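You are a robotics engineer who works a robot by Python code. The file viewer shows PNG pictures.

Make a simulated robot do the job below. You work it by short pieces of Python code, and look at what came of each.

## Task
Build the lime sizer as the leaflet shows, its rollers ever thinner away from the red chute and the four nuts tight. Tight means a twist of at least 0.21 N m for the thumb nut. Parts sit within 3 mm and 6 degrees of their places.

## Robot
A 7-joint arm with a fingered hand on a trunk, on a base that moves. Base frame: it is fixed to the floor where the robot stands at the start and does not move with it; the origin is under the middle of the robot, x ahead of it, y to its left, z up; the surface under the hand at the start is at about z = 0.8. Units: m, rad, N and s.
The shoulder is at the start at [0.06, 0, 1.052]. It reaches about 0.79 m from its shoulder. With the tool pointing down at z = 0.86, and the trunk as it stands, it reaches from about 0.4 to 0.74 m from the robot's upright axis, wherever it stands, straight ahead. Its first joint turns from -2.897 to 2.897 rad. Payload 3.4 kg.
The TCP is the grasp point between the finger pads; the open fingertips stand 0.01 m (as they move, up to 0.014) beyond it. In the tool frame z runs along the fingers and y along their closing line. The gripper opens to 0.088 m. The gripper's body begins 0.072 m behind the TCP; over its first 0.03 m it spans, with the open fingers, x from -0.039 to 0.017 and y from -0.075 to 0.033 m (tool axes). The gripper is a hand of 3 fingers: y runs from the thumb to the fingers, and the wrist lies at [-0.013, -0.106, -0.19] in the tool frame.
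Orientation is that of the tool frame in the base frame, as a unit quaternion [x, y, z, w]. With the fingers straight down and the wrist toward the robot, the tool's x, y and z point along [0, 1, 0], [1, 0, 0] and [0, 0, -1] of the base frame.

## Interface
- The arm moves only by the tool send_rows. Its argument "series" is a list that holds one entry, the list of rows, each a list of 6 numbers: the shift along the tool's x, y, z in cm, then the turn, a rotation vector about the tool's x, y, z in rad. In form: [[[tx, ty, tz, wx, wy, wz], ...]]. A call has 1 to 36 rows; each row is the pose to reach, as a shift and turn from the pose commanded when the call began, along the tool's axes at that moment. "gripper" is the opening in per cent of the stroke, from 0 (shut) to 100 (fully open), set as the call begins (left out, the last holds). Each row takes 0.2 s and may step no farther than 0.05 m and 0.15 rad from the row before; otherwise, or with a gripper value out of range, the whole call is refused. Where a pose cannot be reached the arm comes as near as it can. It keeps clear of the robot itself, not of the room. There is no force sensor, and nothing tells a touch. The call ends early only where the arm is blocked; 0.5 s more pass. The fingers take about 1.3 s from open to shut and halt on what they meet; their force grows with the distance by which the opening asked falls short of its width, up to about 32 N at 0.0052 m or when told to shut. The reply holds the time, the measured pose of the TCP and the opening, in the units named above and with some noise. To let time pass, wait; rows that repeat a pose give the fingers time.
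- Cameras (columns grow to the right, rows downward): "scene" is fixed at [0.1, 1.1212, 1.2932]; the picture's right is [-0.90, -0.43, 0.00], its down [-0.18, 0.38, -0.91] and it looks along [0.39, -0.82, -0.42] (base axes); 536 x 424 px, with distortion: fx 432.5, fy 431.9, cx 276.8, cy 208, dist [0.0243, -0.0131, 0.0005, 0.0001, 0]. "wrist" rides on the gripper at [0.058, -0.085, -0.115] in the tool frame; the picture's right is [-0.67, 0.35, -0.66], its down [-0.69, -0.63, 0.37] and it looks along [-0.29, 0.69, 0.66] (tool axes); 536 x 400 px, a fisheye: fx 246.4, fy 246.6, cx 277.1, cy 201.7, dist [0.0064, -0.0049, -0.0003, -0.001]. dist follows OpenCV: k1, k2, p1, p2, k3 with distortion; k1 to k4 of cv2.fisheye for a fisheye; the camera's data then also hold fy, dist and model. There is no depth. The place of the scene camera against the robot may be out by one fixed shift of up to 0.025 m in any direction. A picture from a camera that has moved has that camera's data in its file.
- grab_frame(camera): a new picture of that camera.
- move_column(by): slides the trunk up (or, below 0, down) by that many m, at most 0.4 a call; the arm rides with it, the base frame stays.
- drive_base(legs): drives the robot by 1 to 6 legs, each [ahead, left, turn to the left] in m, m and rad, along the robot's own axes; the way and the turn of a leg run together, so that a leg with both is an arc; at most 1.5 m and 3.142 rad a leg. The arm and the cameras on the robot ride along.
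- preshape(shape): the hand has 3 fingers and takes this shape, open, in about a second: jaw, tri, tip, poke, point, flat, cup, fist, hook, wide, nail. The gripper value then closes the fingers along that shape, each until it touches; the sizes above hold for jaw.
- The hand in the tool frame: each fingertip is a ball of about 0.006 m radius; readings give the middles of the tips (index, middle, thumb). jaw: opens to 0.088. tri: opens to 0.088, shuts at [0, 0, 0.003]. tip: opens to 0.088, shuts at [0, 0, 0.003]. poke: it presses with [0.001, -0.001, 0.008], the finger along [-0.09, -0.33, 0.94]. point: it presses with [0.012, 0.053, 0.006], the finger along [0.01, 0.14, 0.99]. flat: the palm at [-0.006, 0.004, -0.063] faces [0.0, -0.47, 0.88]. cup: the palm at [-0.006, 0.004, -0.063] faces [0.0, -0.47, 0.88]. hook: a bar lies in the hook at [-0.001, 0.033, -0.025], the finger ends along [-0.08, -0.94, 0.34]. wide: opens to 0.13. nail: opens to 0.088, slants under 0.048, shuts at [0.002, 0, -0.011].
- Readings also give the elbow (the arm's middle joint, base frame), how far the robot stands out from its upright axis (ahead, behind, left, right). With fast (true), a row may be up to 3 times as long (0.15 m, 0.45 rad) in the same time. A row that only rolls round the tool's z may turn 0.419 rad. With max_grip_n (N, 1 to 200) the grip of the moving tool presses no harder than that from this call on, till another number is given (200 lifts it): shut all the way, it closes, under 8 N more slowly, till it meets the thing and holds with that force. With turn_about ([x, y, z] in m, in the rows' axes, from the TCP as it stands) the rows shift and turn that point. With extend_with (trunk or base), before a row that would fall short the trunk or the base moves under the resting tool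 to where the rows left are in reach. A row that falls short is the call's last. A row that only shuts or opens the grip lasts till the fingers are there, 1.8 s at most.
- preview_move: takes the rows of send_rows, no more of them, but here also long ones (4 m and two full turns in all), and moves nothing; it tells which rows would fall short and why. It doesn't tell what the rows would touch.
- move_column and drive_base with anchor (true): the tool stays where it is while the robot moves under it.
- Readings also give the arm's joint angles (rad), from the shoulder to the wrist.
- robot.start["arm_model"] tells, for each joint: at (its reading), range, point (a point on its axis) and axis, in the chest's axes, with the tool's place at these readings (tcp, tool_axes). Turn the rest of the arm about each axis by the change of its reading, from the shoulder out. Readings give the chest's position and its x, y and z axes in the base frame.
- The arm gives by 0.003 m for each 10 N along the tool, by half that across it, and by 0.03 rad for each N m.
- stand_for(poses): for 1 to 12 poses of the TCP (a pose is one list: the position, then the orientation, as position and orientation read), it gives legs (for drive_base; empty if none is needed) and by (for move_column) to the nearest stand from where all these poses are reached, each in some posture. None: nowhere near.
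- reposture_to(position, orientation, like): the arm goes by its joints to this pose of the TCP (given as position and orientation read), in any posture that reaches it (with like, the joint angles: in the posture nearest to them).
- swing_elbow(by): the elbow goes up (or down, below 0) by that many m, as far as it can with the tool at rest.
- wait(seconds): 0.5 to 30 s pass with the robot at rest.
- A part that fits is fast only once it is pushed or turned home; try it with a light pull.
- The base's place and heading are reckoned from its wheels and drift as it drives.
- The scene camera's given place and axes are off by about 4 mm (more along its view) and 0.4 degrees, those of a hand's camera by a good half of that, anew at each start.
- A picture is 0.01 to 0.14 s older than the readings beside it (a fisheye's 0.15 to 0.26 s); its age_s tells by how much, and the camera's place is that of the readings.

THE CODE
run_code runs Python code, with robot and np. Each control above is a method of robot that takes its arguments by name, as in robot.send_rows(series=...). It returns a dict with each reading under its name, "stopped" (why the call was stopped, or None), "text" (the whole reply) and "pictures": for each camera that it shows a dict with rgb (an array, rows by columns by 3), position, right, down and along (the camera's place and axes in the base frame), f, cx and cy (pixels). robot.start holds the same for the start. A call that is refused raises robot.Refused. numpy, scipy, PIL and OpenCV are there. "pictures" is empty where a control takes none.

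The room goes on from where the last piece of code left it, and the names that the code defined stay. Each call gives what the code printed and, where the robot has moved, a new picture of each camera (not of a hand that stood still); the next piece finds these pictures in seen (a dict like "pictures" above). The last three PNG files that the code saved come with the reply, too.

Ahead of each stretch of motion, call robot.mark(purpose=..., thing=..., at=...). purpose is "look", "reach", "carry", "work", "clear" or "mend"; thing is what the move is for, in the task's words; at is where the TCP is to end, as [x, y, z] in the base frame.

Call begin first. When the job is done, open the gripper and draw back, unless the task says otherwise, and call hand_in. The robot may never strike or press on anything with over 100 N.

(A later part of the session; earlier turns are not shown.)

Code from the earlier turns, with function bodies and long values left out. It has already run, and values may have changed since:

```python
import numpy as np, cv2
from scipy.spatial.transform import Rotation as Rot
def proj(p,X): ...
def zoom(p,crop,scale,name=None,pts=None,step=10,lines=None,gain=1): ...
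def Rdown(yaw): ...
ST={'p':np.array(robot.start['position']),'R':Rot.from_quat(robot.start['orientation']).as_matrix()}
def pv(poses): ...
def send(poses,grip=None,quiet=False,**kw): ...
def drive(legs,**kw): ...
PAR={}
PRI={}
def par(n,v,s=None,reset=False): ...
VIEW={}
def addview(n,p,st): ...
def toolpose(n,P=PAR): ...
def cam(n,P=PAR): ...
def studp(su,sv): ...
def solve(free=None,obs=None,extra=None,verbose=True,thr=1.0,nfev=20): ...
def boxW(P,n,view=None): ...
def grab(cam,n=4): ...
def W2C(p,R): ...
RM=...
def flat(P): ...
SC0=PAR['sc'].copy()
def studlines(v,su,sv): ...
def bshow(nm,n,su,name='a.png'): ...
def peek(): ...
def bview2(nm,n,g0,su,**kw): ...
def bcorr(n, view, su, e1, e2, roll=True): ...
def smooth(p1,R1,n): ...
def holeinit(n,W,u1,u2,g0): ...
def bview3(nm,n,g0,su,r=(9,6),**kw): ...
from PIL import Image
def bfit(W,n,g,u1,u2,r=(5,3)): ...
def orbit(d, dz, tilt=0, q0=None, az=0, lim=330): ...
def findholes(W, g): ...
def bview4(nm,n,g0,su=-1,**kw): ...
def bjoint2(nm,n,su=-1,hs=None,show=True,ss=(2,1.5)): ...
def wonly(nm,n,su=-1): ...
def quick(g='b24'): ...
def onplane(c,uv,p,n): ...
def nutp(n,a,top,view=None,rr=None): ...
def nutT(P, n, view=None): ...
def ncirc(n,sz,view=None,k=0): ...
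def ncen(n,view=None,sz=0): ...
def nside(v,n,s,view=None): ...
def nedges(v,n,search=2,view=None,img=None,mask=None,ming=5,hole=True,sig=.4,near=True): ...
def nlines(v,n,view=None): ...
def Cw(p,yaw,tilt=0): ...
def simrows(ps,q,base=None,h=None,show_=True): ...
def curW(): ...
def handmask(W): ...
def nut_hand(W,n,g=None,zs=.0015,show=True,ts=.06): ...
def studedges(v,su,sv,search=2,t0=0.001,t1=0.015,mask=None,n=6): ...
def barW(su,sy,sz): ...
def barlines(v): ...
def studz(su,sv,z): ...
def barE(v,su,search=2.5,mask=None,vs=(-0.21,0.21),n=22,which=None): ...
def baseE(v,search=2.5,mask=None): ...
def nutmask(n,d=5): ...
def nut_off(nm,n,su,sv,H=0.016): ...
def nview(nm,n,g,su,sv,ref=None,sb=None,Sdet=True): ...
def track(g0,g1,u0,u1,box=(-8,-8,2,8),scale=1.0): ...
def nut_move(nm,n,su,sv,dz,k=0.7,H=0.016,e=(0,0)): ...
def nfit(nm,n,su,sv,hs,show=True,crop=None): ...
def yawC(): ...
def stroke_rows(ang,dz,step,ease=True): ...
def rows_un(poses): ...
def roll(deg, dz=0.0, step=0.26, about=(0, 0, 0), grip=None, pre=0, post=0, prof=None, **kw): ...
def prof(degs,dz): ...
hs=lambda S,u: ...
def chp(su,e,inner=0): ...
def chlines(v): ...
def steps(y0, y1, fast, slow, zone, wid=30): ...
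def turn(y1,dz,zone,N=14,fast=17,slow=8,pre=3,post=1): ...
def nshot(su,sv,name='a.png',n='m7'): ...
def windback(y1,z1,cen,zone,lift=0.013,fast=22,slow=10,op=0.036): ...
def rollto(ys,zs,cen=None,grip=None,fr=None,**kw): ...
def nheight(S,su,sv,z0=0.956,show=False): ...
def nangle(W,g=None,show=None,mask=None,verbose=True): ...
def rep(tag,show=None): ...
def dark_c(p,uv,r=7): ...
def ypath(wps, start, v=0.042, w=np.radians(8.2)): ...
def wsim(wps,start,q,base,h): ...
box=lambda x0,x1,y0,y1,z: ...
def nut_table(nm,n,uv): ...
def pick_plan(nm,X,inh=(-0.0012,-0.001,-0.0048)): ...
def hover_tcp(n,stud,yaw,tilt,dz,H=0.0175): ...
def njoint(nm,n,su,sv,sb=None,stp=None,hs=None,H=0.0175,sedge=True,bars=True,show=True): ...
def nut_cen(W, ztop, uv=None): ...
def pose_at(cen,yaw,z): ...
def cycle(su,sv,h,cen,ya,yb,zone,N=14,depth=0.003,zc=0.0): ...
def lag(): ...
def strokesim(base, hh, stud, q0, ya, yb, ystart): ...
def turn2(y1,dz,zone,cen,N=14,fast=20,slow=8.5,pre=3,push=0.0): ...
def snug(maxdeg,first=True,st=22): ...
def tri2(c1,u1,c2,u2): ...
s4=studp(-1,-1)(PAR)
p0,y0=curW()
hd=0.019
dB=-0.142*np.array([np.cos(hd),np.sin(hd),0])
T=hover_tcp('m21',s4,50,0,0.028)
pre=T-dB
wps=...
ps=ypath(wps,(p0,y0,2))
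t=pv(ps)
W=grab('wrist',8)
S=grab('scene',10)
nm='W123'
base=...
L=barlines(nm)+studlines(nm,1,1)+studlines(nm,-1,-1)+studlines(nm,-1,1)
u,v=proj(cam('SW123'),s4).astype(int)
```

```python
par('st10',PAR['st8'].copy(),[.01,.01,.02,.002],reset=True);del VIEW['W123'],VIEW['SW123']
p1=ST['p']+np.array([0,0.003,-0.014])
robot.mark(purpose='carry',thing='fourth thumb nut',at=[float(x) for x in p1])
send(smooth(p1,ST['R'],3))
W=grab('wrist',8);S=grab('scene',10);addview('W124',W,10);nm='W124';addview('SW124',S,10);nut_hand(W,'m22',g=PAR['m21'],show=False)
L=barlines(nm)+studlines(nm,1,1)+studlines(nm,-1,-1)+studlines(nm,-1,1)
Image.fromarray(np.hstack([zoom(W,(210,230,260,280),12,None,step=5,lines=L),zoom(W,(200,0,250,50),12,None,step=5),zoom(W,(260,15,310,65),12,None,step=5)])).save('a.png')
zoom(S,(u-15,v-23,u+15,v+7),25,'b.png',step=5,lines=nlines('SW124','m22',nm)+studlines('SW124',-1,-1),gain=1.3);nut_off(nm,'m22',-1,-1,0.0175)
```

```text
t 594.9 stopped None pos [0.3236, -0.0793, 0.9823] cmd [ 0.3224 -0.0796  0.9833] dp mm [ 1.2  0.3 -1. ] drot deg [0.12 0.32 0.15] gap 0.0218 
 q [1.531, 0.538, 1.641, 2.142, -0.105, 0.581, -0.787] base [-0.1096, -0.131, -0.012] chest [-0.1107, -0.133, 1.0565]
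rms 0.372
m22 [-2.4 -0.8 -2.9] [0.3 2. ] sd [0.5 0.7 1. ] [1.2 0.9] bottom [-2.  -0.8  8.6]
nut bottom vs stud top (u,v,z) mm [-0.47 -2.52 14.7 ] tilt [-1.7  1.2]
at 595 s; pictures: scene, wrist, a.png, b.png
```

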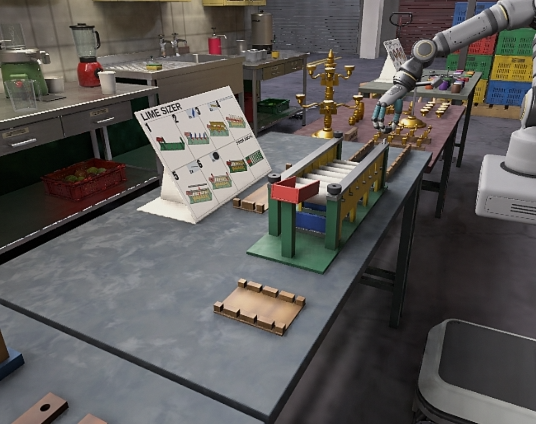

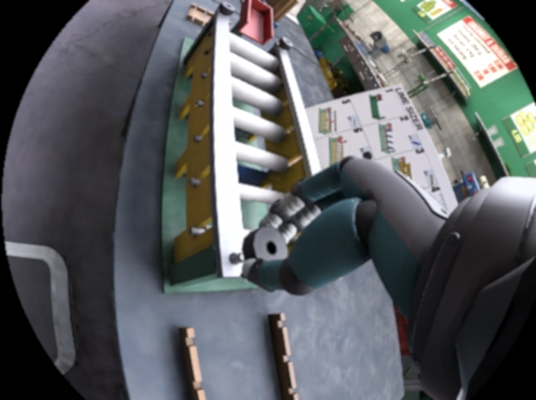

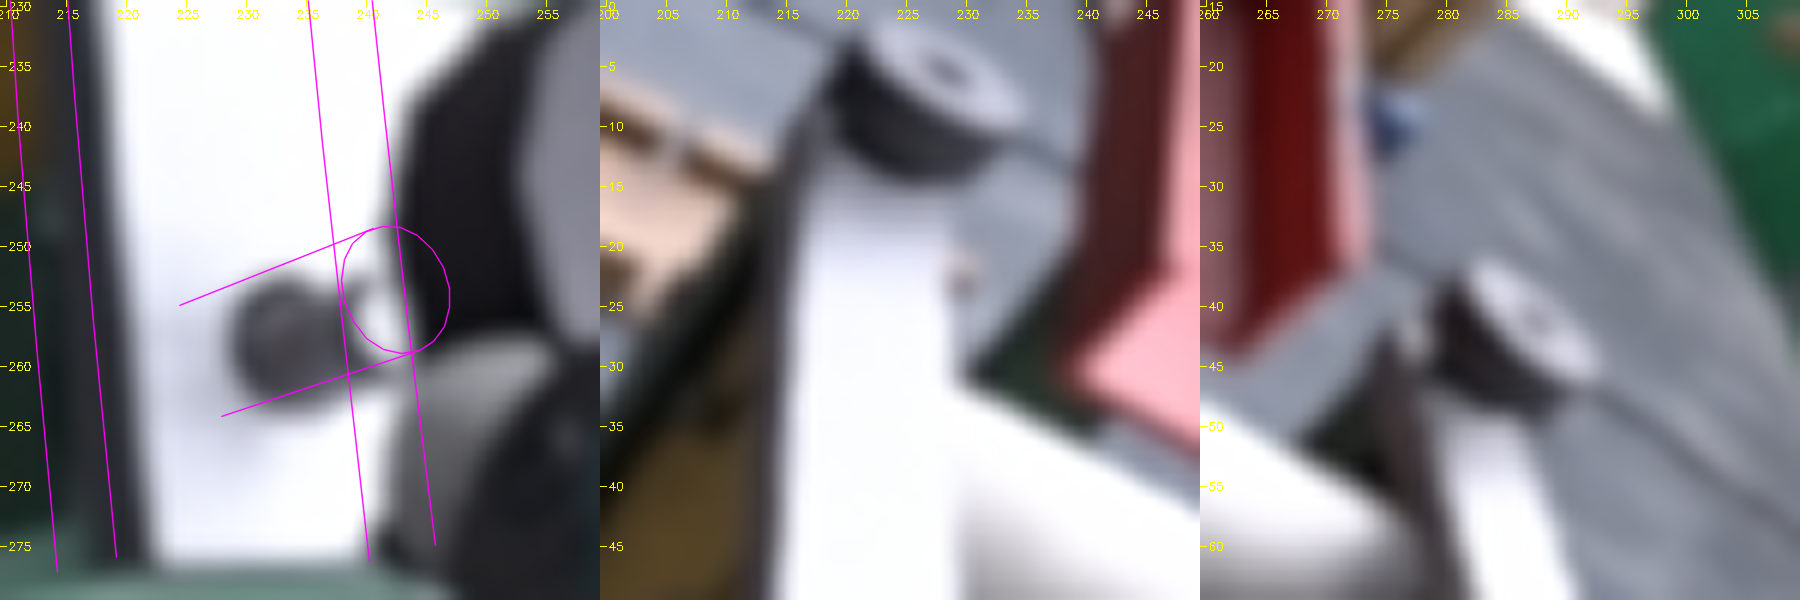

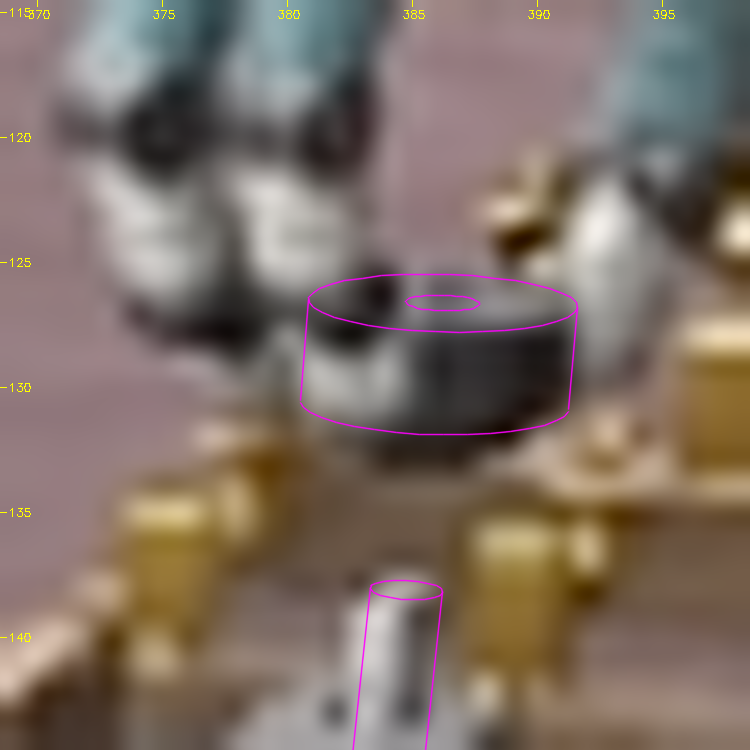

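```python
base=[(nm,studz(-1,-1,0.9348),np.array([233.7,258.1]),.5,'sb'),(nm,studz(-1,1,0.9535),np.array([228.3,5.5]),.6,'n2'),(nm,studz(1,1,0.9535),np.array([287.4,41.2]),.6,'n1')]
solve(['st10','v_'+nm],base,[],verbose=True);M=RM|nutmask('m22')
for s_ in(2.5,1.5):solve(['st10','v_'+nm],base+barE(nm,1,s_,M)+barE(nm,-1,s_,M)+baseE(nm,s_,M),[],verbose=s_==1.5)
print(PAR['st10'],PAR['st8'],PAR['v_'+nm]);nut_off(nm,'m22',-1,-1,0.0175)
PRI['v_'+nm]=(np.zeros(6),np.array([.001]*3+[.002]*3));par('m22',PAR['m22'].copy(),[.002,.002,.001,.03,.03,1e-4],reset=True)
d=njoint(nm,'m22',-1,-1,sb=(233.7,258.1),hs=(386.3,126.3),sedge=False)
```

```text
rms 0.124
rms 0.403
[-0.0006  0.004   0.0189 -0.001 ] [ 0.0015  0.0041  0.022  -0.0014] [-0.     -0.      0.      0.0007 -0.0004 -0.    ]
nut bottom vs stud top (u,v,z) mm [-3.2  -2.38 15.12] tilt [-1.7  1.3]
rms 3.039
   SW124 Sc [386.3 126.3] [0.6 0.5]
   edge W124 base side 25 0.42 0.31
v [ 0.0004  0.     -0.0002 -0.001  -0.0004  0.0008] m22 [-2.7 -0.5 -2.4] [0.2 2.3]
nut bottom vs stud top (u,v,z) mm [-2.41 -2.18 14.39] tilt [-1.8  1.5]
at 595 s; pictures: a.png
```

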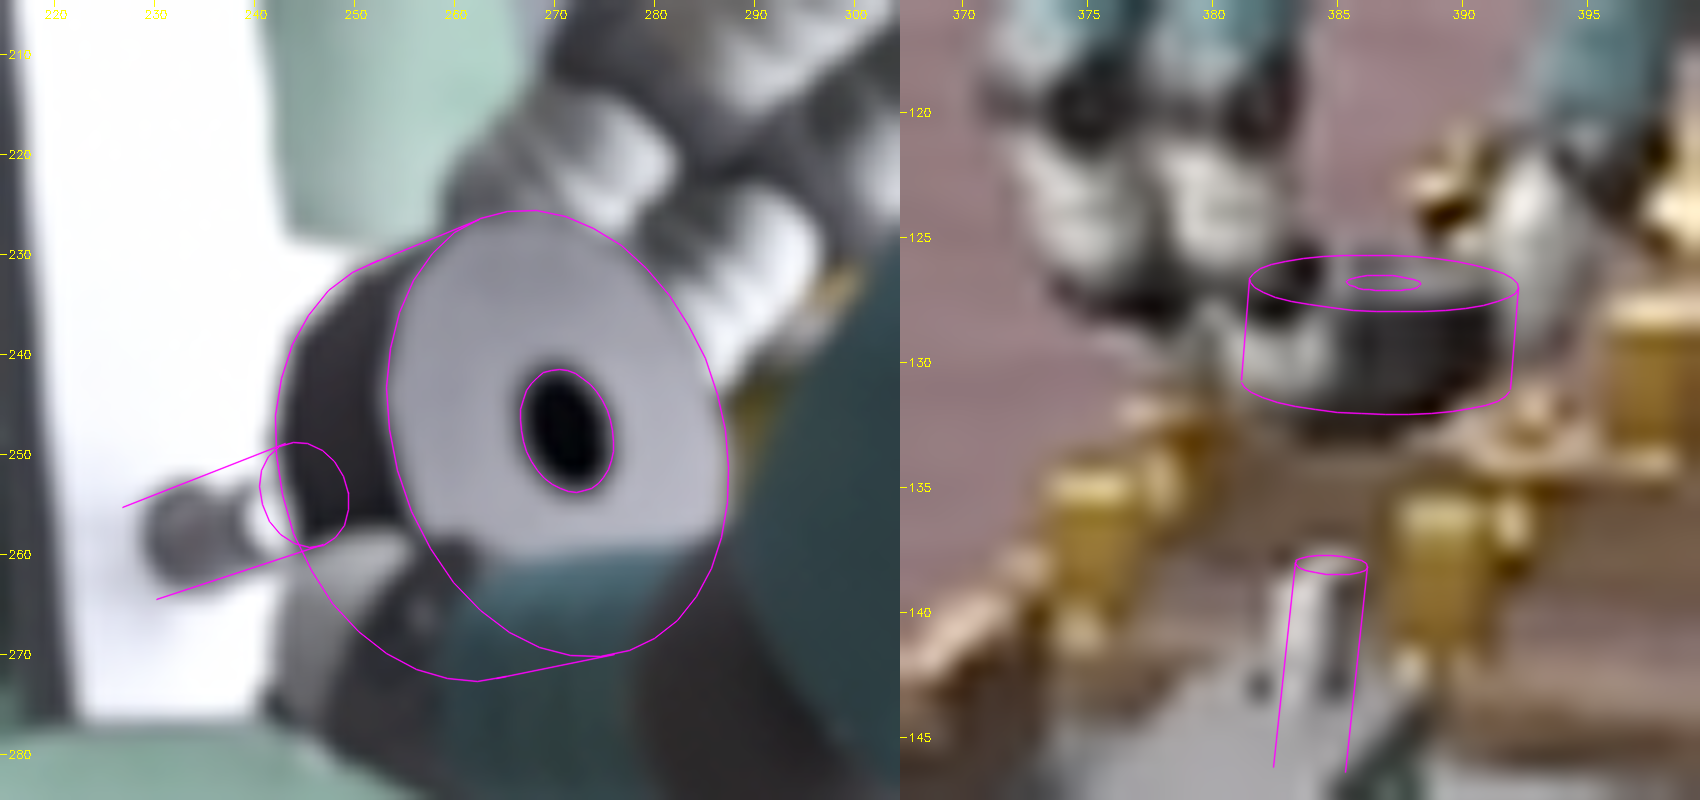

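```python
a=zoom(W,(222,243,252,271),28,None,step=2,lines=studlines(nm,-1,-1));b=zoom(W,(222,243,252,271),28,None,step=2)
Image.fromarray(np.hstack([a,b])).save('a.png')
g=W['rgb'].astype(float).mean(2);np.set_printoptions(linewidth=220);print(np.arange(227,246));print(np.c_[np.arange(249,267),g[249:267,227:246].round()].astype(int))
print(proj(cam(nm),s4),proj(cam(nm),studz(-1,-1,0.9348)(PAR)))
```

```text
[227 228 229 230 231 232 233 234 235 236 237 238 239 240 241 242 243 244 245]
[[249 250 251 251 252 253 254 254 254 254 254 254 255 254 242 187 113  52  27  27]
 [250 249 250 250 252 253 253 253 253 254 254 254 254 254 245 198 126  60  28  26]
 [251 247 249 251 251 250 248 246 247 251 253 254 253 249 240 206 141  69  29  24]
 [252 246 248 248 242 227 211 202 205 220 239 243 231 215 209 196 144  76  31  23]
 [253 242 241 232 209 178 150 135 141 166 194 201 181 159 167 180 147  88  39  22]
 [254 235 225 199 156 117  95  90  97 117 140 144 127 124 163 192 170 113  55  24]
 [255 224 203 162 111  82  84  90  91  94 102 102  96 128 188 218 197 138  72  28]
 [256 214 187 137  91  81  89  91  87  84  86  82  83 134 201 233 215 157  87  33]
 [257 206 175 123  85  82  85  83  78  77  79  74  76 124 193 232 225 173  99  37]
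 [258 201 168 114  76  74  76  74  72  73  76  74  72 105 167 215 222 179 107  43]
 [259 200 168 113  71  67  69  69  70  72  77  78  73  82 126 175 197 170 110  64]
 [260 199 173 124  79  64  66  68  72  75  81  84  83  79  94 129 154 148 117  96]
 [261 197 180 143  98  71  67  70  75  80  88  96 101 104 112 126 141 143 129 121]
 [262 196 187 165 127  93  79  77  83  91 102 117 133 149 167 177 174 157 136 128]
 [263 199 194 182 158 132 114 108 113 121 134 157 182 204 222 226 205 167 132 122]
 [264 205 201 195 185 173 163 160 164 171 183 205 230 247 252 246 207 153 116 110]
 [265 213 209 205 203 204 206 211 215 219 228 242 253 255 255 243 195 135 103 101]
 [266 222 218 214 215 221 230 238 244 246 249 253 255 255 254 230 177 122  98  98]]
[244.9738 253.9378] [233.3356 258.1311]
at 595 s; pictures: a.png
```

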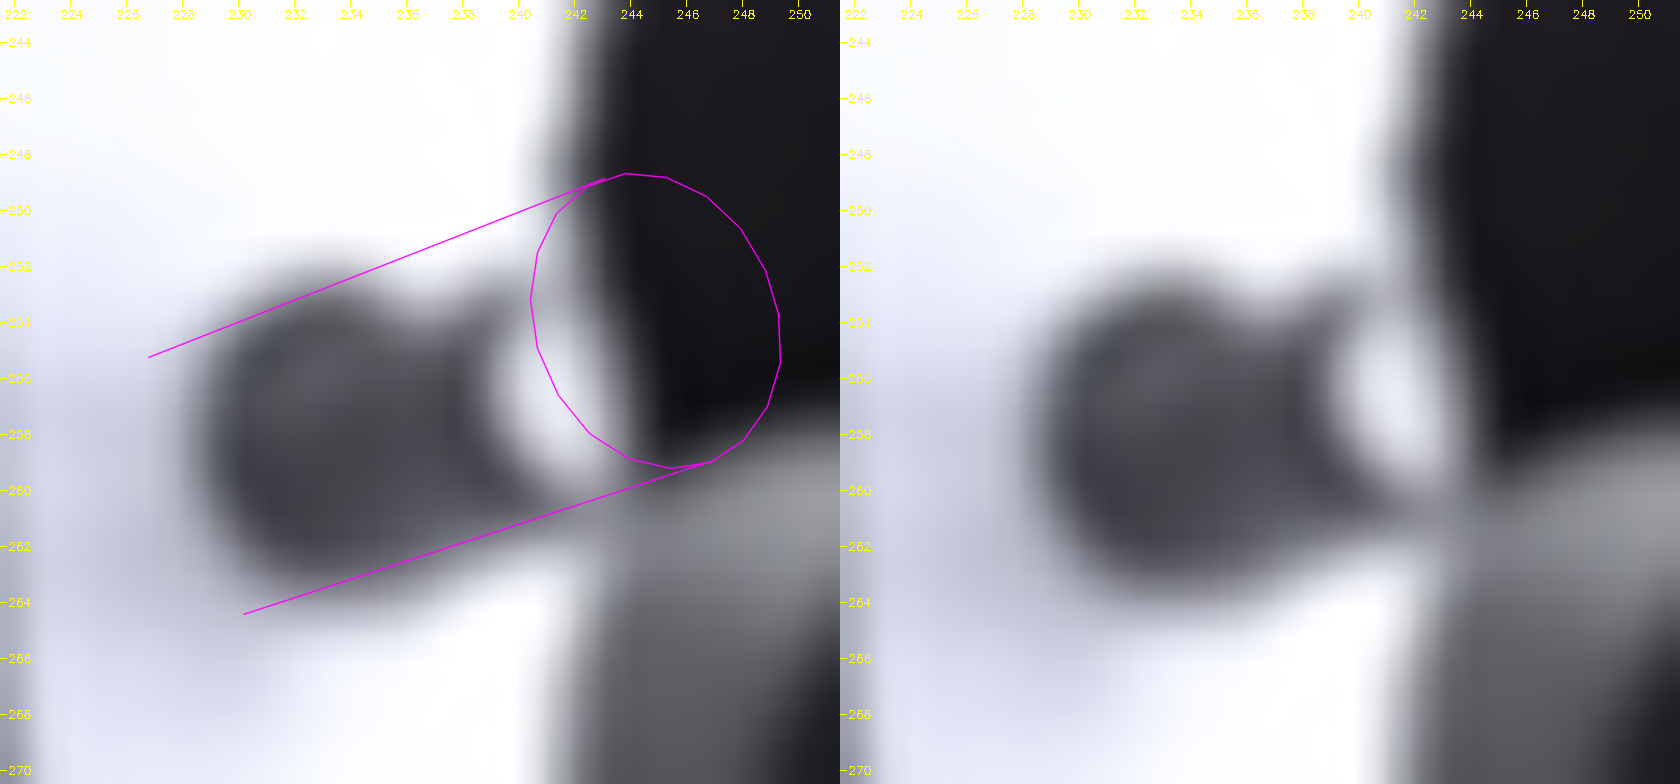

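```python
PRI['v_'+nm]=(np.zeros(6),np.array([.002]*3+[.002]*3))
d=njoint(nm,'m22',-1,-1,sb=(233.4,259.4),stp=(244.4,255.4),hs=(386.8,126.3),sedge=False,show=False)
p1,R1=nut_move(nm,'m22',-1,-1,0.003,k=0.7,H=0.0175);print(p1-ST['p'],np.degrees(Rot.from_matrix(ST['R'].T@R1).as_rotvec()))
robot.mark(purpose='carry',thing='fourth thumb nut',at=[float(x) for x in p1])
if np.linalg.norm((p1-ST['p'])[:2])<0.006:
    send(smooth(p1,R1,3))
    W,S=nview('W125','m23',PAR['m22'],-1,-1,ref='W124')
    a=zoom(W,(215,215,295,295),10,None,step=5,lines=studlines('W125',-1,-1),gain=1.0);b=zoom(S,(u-13,v-17,u+14,v+10),int(800/27),None,step=5,gain=1.3,lines=None)
    Image.fromarray(a).save('a.png');Image.fromarray(b).save('b.png');print(proj(cam('SW125'),ncen('m23','W125')(PAR)),proj(cam('SW125'),s4),proj(cam('W125'),s4),proj(cam('W125'),studz(-1,-1,0.9348)(PAR)))
```

```text
rms 1.038
   edge tool m22 side1 3 -0.32 0.59
   edge W124 bar-1 1 17 -0.32 1.97
   edge W124 base side 25 0.4 0.28
v [ 0.0004  0.001   0.0003 -0.001  -0.0004  0.001 ] m22 [-2.5 -0.7 -2.8] [0.3 2.4]
nut bottom vs stud top (u,v,z) mm [-2.84 -1.35 15.3 ] tilt [-2.   1.4]
[ 0.0026  0.0015 -0.0124] [-0.1164 -1.7473 -0.0077]
t 595.8 stopped None pos [0.3257, -0.0769, 0.9688] cmd [ 0.325  -0.0781  0.9709] dp mm [ 0.7  1.2 -2.1] drot deg [-0.1   0.24  0.14] gap 0.0218 
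 q [1.496, 0.524, 1.606, 2.173, -0.122, 0.513, -0.789] base [-0.1095, -0.131, -0.012] chest [-0.1106, -0.133, 1.0565]
[385.3907 131.1105] [384.7615 138.0883] [252.0757 256.256 ] [238.7072 260.1505]
at 596 s; pictures: scene, wrist, a.png, b.png
```

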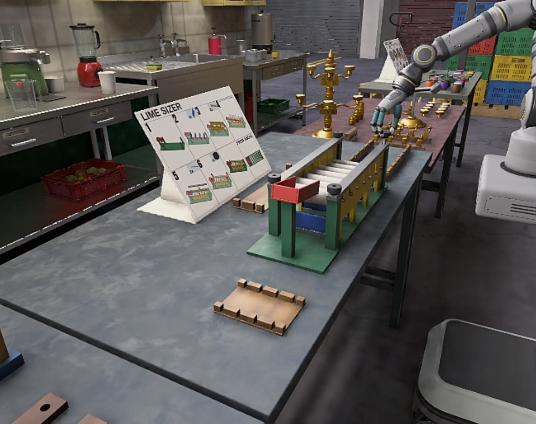

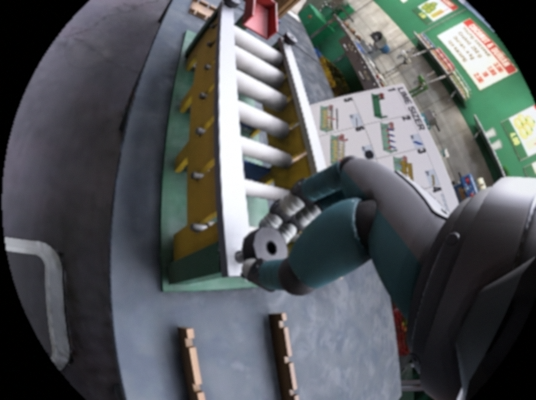

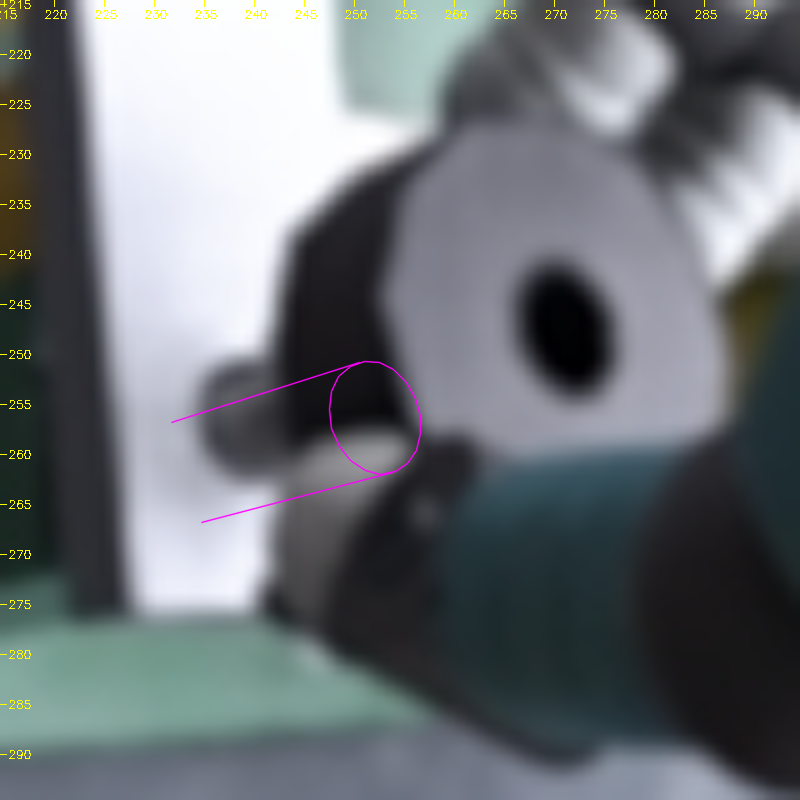

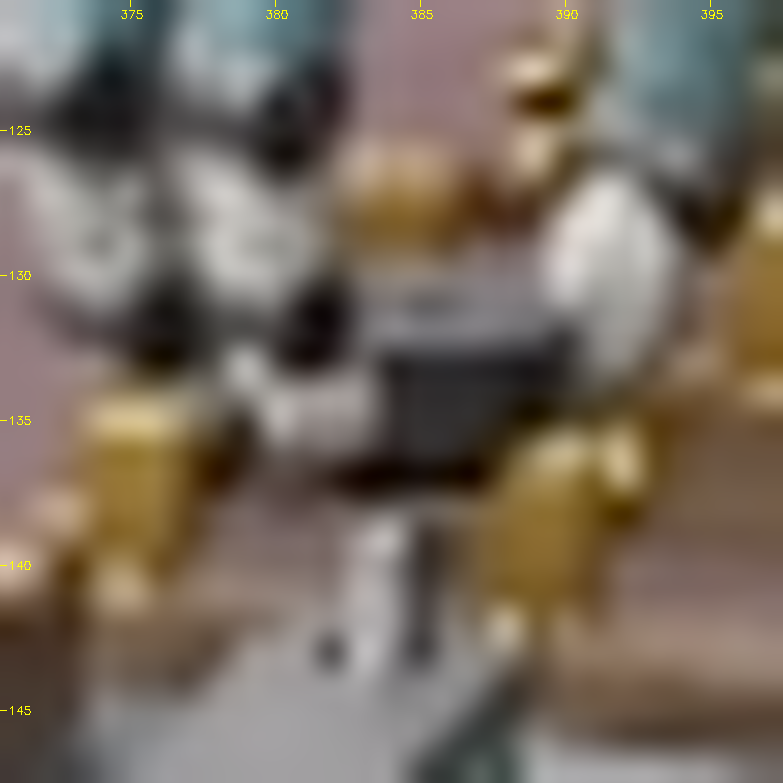

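```python
PRI['v_W125']=(PAR['v_W124'].copy(),np.array([.0015]*3+[.003]*3))
d=njoint('W125','m23',-1,-1,sb=(239.3,257.9),hs=(385.7,131.05),sedge=False)
```

```text
rms 2.355
v [-0.0001 -0.0006  0.      0.0004 -0.0009 -0.0012] m23 [-2.6 -0.8 -2.7] [0.3 2.3]
nut bottom vs stud top (u,v,z) mm [-0.68  0.25  2.68] tilt [-0.5  0.3]
at 596 s; pictures: a.png
```

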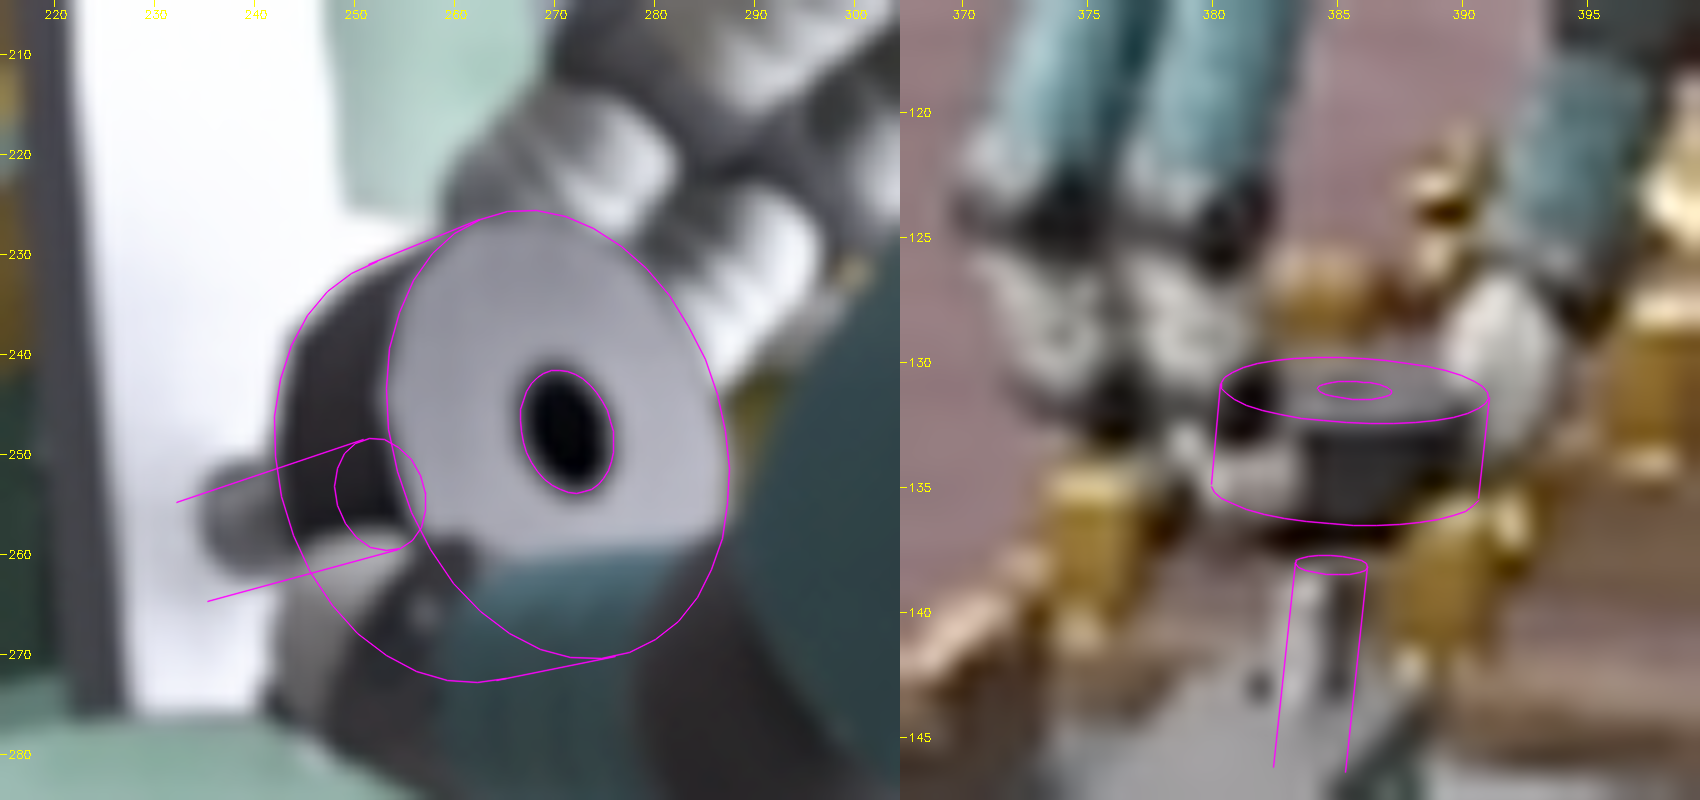

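```python
p1,R1=nut_move('W125','m23',-1,-1,0.0027,k=0.3,H=0.0175);p2=p1-[0,0,0.0077]
robot.mark(purpose='carry',thing='fourth thumb nut',at=[float(x) for x in p2])
send([(p1-[0,0,0.0004],R1),(p1-[0,0,0.002],R1),(p1-[0,0,0.0045],R1),(p2,R1)]);print(ST['r']['fingertips'])
W,S=nview('W126','m24',PAR['m23'],-1,-1,ref='W125')
nut_hand(W,'m24',g=PAR['m23'],show=False)
a=zoom(W,(215,205,305,295),9,None,step=10,lines=studlines('W126',-1,-1)+nlines('tool','m23'),gain=1.0);b=zoom(S,(u-14,v-18,u+13,v+9),30,None,step=5,gain=1.3,lines=nlines('SW126','m23','W126'))
Image.fromarray(np.hstack([a,b])).save('a.png');nut_off('W126','m23',-1,-1,0.0175)
```

```text
t 597.1 stopped None pos [0.3281, -0.0777, 0.9648] cmd [ 0.3256 -0.0784  0.9633] dp mm [2.5 0.7 1.5] drot deg [ 0.04  0.12 -0.  ] gap 0.0219 
 q [1.468, 0.531, 1.573, 2.171, -0.129, 0.496, -0.794] base [-0.1096, -0.131, -0.012] chest [-0.1112, -0.1332, 1.0566]
[[0.0052, 0.014, 0.0027], [-0.0091, 0.0153, 0.0028], [-0.0001, -0.0203, 0.0023]]
rms 0.341
m24 [-3.6  0.4 -2.6] [1.8 4.9] sd [0.5 0.7 0.9] [1.  0.9] bottom [-2.6  0.   8.9]
nut bottom vs stud top (u,v,z) mm [ 1.56 -1.4  -2.12] tilt [-0.2  0.4]
at 597 s; pictures: scene, wrist, a.png
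```

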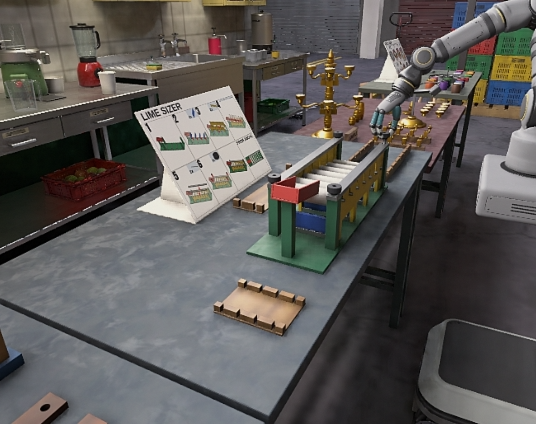

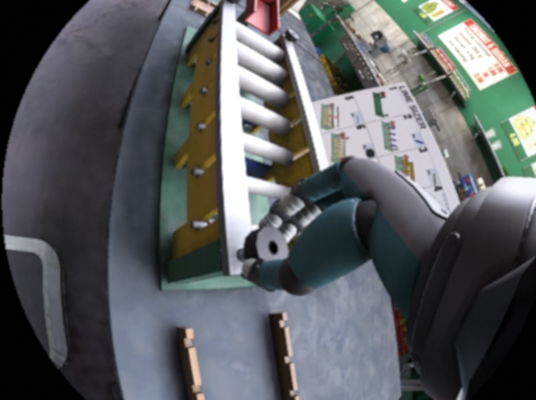

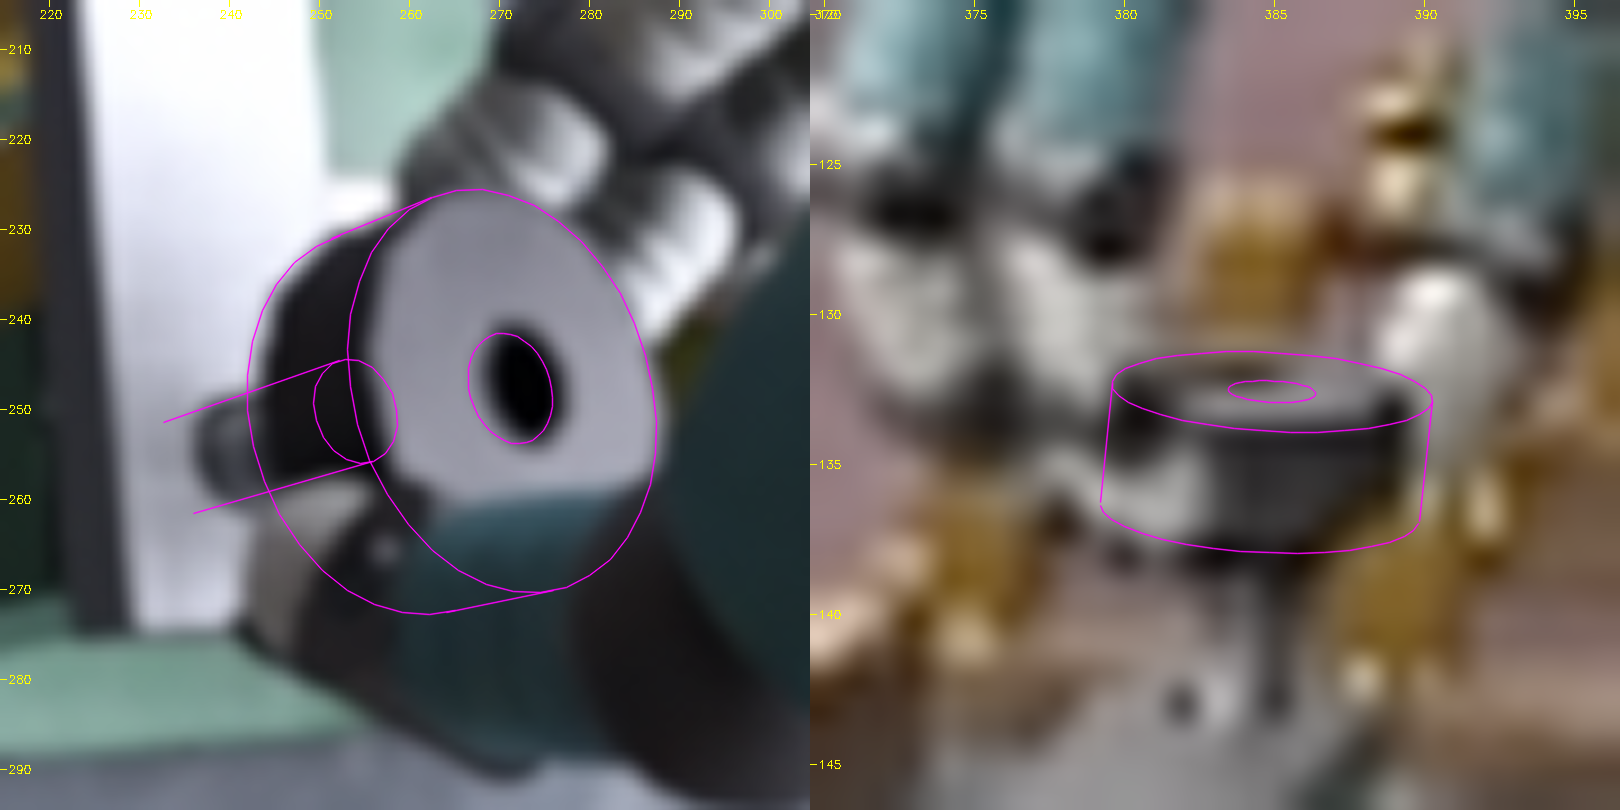

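```python
PRI['v_W126']=(PAR['v_W125'].copy(),np.array([.0015]*3+[.003]*3));par('m24',PAR['m24'].copy(),[.002,.002,.001,.05,.05,1e-4],reset=True)
d=njoint('W126','m24',-1,-1,sb=(241.2,256.2),hs=(384.6,132.2),sedge=False)
o,R=boxW(PAR,'m24','W126');print('hand',toolpose('W126')[0],toolpose('W125')[0],toolpose('W126')[0]-toolpose('W125')[0])
```

```text
rms 0.775
   edge W126 base side 25 0.42 0.34
v [-0.0008  0.0006 -0.0003 -0.0024 -0.0023  0.0012] m24 [-3.3 -0.  -3.1] [2.  5.1]
nut bottom vs stud top (u,v,z) mm [ 0.89 -0.04 -1.95] tilt [-3.4  0.6]
hand [ 0.3312 -0.0754  0.9635] [ 0.3297 -0.0748  0.9686] [ 0.0015 -0.0006 -0.0051]
at 597 s; pictures: a.png
```

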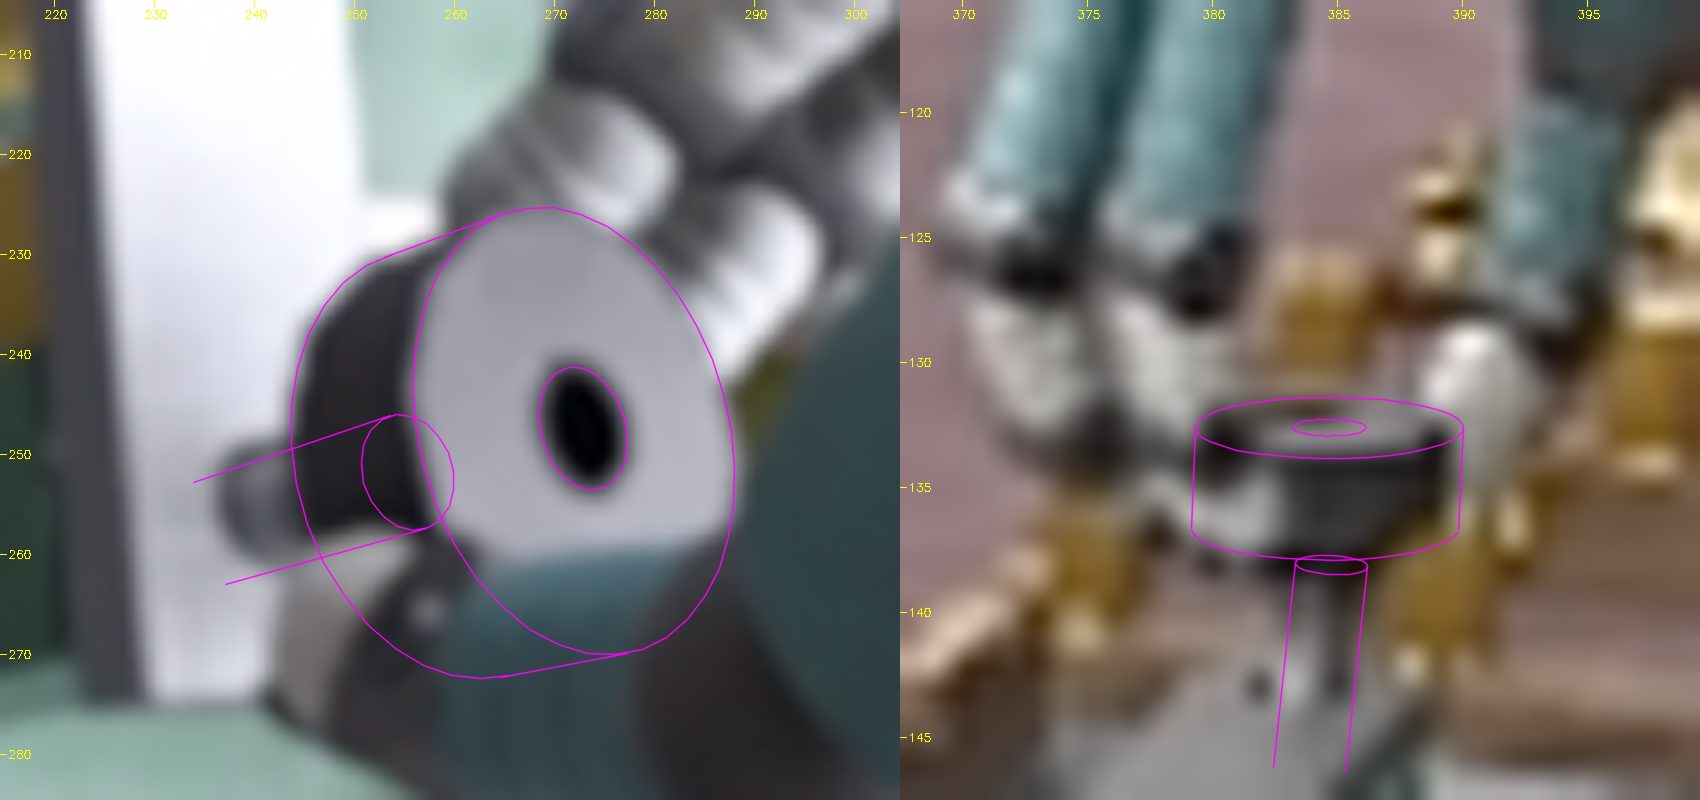

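```python
p1,R1=nut_move('W126','m24',-1,-1,-0.00195,k=0.7,H=0.0175);p1[2]=0.9692;print(p1-ST['p'],np.degrees(Rot.from_matrix(ST['R'].T@R1).as_rotvec()))
robot.mark(purpose='mend',thing='fourth thumb nut',at=[float(x) for x in p1])
p0,R0=ST['p'].copy(),ST['R'];w=Rot.from_matrix(R1@R0.T).as_rotvec()
send([(p0+(p1-p0)*[.1,.1,.7],Rot.from_rotvec(.1*w).as_matrix()@R0),(p0+(p1-p0)*[.6,.6,1],Rot.from_rotvec(.6*w).as_matrix()@R0),(p1,R1)])
W,S=nview('W127','m25',PAR['m24'],-1,-1,ref='W125');nut_hand(W,'m25',g=PAR['m24'],show=False)
a=zoom(W,(215,215,295,295),10,None,step=5,lines=studlines('W127',-1,-1),gain=1.0);b=zoom(S,(u-13,v-17,u+14,v+10),int(800/27),None,step=5,gain=1.3,lines=None)
Image.fromarray(a).save('a.png');Image.fromarray(b).save('b.png');print(proj(cam('SW127'),ncen('m25','W127')(PAR)),proj(cam('SW127'),s4),proj(cam('W127'),s4),proj(cam('W127'),studz(-1,-1,0.9348)(PAR)))
```

```text
[-0.0015  0.0002  0.0059] [-1.147  -2.1403  0.0246]
t 597.8 stopped None pos [0.3265, -0.0779, 0.968] cmd [ 0.3241 -0.0782  0.9692] dp mm [ 2.4  0.3 -1.2] drot deg [ 0.05  0.37 -0.1 ] gap 0.0218 
 q [1.536, 0.524, 1.637, 2.208, -0.131, 0.463, -0.801] base [-0.1095, -0.131, -0.012] chest [-0.1108, -0.133, 1.0564]
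rms 0.35
m25 [-2.6 -0.7 -2.7] [0.4 2.4] sd [0.5 0.7 1. ] [1.2 0.9] bottom [-2.1 -0.8  8.8]
[385.8107 131.6495] [384.7615 138.0883] [253.4338 251.5191] [239.147  255.6862]
at 598 s; pictures: scene, wrist, a.png, b.png
```

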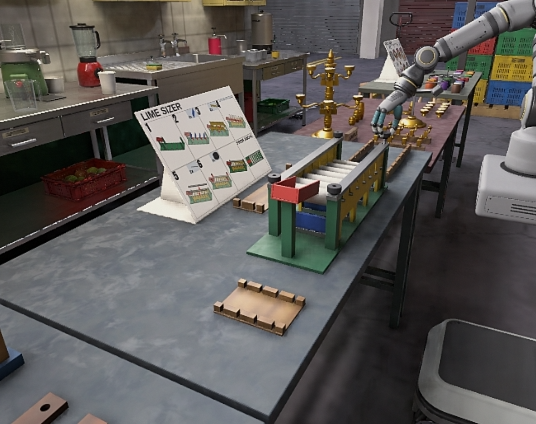

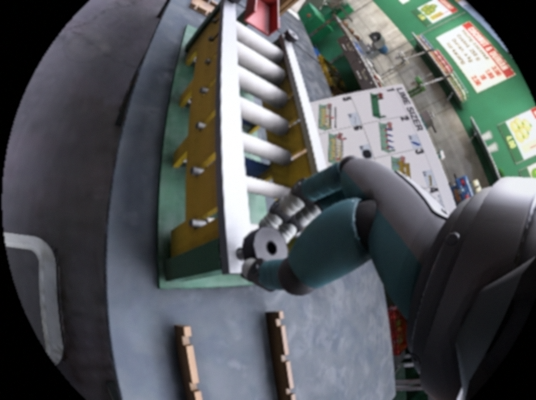

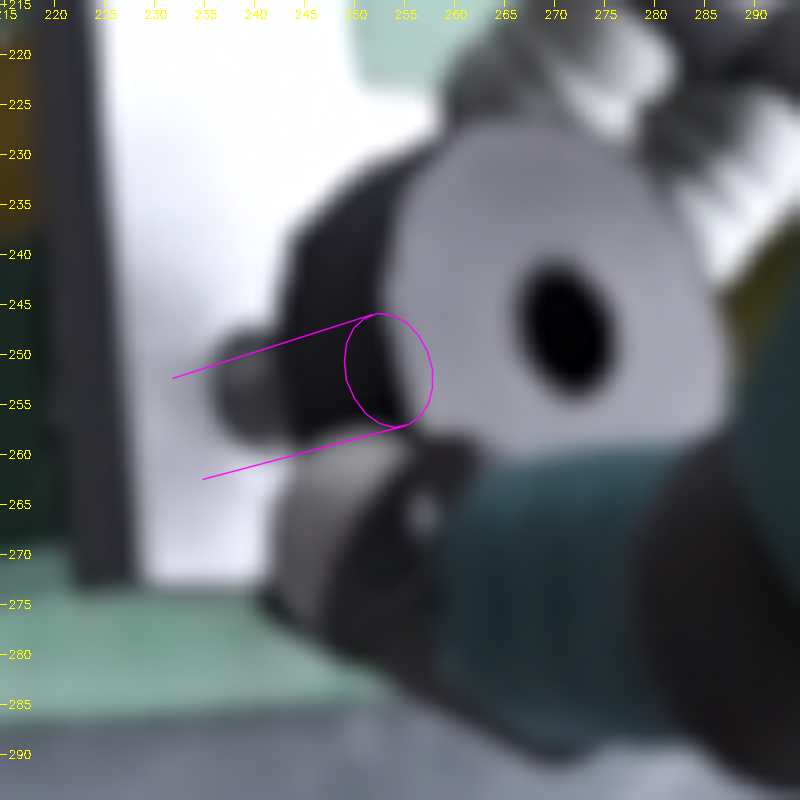

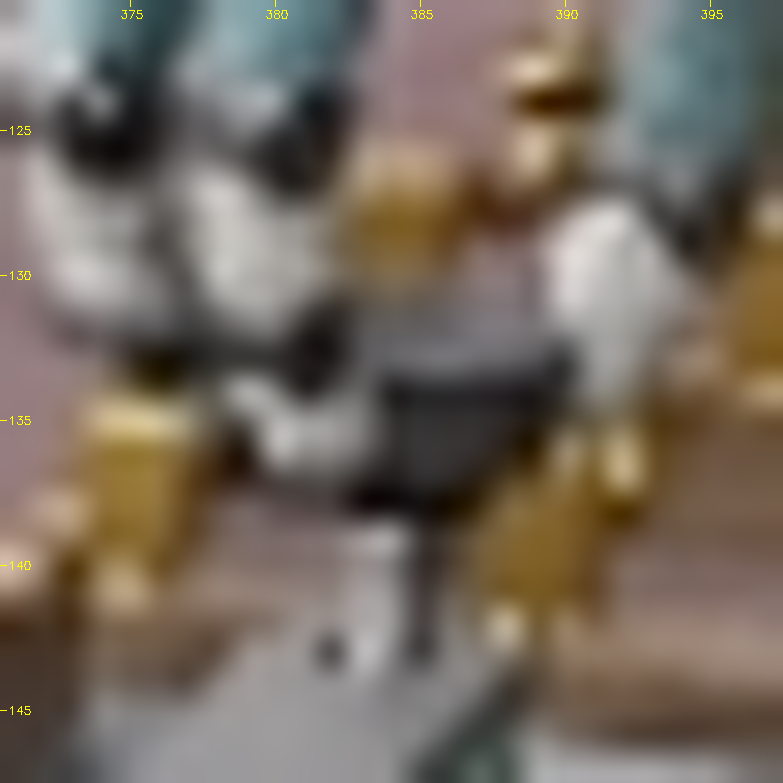

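```python
PRI['v_W127']=(PAR['v_W125'].copy(),np.array([.0015]*3+[.003]*3));par('m25',PAR['m23'].copy(),[.001,.001,.0005,.015,.015,1e-4],reset=True)
d=njoint('W127','m25',-1,-1,sb=(240.2,254.7),hs=(385.7,131.7),sedge=False)
for k,n in(('W124','m22'),('W125','m23'),('W126','m23'),('W127','m25')):
    print(k,toolpose(k)[0],end=' ');nut_off(k,n,-1,-1,0.0175)
g=W['rgb'].astype(float).mean(2);print(np.arange(232,246));print(np.c_[np.arange(245,263),g[245:263,232:246].round()].astype(int))
g=VIEW['W125']['p']['rgb'].astype(float).mean(2);print(np.c_[np.arange(248,266),g[248:266,232:246].round()].astype(int))
```

```text
rms 1.432
v [-0.0008 -0.0011 -0.0008 -0.0019  0.0004  0.0019] m25 [-2.7 -0.6 -2.6] [0.2 2.3]
nut bottom vs stud top (u,v,z) mm [-0.69 -1.54 -0.06] tilt [1.8 0.1]
W124 [ 0.328  -0.0767  0.9813] nut bottom vs stud top (u,v,z) mm [-2.84 -1.35 15.3 ] tilt [-2.   1.4]
W125 [ 0.3297 -0.0748  0.9686] nut bottom vs stud top (u,v,z) mm [-0.68  0.25  2.68] tilt [-0.5  0.3]
W126 [ 0.3312 -0.0754  0.9635] nut bottom vs stud top (u,v,z) mm [ 0.91 -0.28 -2.46] tilt [-0.1  0.2]
W127 [ 0.3289 -0.0766  0.9659] nut bottom vs stud top (u,v,z) mm [-0.69 -1.54 -0.06] tilt [1.8 0.1]
[232 233 234 235 236 237 238 239 240 241 242 243 244 245]
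[[245 200 203 208 215 226 235 241 244 243 218 152  74  33  27]
 [246 195 198 202 212 222 227 226 223 218 194 134  64  29  26]
 [247 191 194 200 208 213 204 187 174 167 147 102  50  27  27]
 [248 189 191 195 198 189 162 130 109 101  90  63  34  25  26]
 [249 184 185 187 180 154 114  82  69  69  61  43  28  25  25]
 [250 175 175 172 157 122  87  74  77  77  66  46  30  25  25]
 [251 169 165 157 139 106  82  81  84  80  67  47  30  24  24]
 [252 166 161 150 129  97  78  78  78  72  60  45  31  24  23]
 [253 166 159 148 125  91  69  67  66  61  53  43  33  25  22]
 [254 165 160 150 128  91  63  57  58  54  50  44  34  25  21]
 [255 168 162 154 135  98  64  54  55  53  50  45  36  25  20]
 [256 171 166 160 145 111  75  58  56  55  52  49  40  27  19]
 [257 175 170 165 155 131  97  70  60  57  56  55  46  29  19]
 [258 178 174 169 163 150 126  98  79  70  70  72  63  43  31]
 [259 179 177 174 172 168 159 143 124 109 106 108  98  74  63]
 [260 180 180 180 179 183 185 183 175 163 156 154 141 114  99]
 [261 180 181 183 185 189 196 204 208 205 199 191 171 137 121]
 [262 183 185 187 189 192 200 211 222 226 222 206 174 137 123]]
[[248 221 223 226 229 235 242 246 246 233 183 111  50  25  25]
 [249 216 217 219 225 230 233 235 232 212 161  95  43  24  24]
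 [250 211 212 214 214 209 199 187 179 165 129  80  39  23  23]
 [251 208 207 203 192 169 144 125 113 108  96  66  36  23  22]
 [252 205 201 188 160 122  95  83  81  86  84  63  37  23  21]
 [253 202 195 171 130  94  82  85  88  90  84  64  39  23  20]
 [254 196 186 159 117  92  93  95  91  86  77  59  38  24  19]
 [255 190 178 149 110  91  93  91  83  74  64  51  36  23  19]
 [256 185 172 142 103  83  83  81  73  63  55  46  34  23  18]
 [257 184 172 142 100  76  75  73  67  59  54  48  36  24  17]
 [258 187 177 149 103  71  68  68  65  60  57  52  41  28  26]
 [259 188 182 157 114  78  67  66  65  63  61  59  50  42  50]
 [260 185 181 164 135 101  78  71  69  67  68  69  67  66  82]
 [261 185 181 172 157 131 104  88  81  79  81  86  87  92 107]
 [262 186 182 178 172 158 139 120 109 108 110 109 106 108 118]
 [263 188 184 181 182 180 172 162 156 157 155 139 118 109 114]
 [264 194 190 187 188 192 194 197 201 204 195 164 123 102 103]
 [265 202 198 195 196 200 206 214 223 222 205 166 119  95  95]]
at 598 s; pictures: a.png
```

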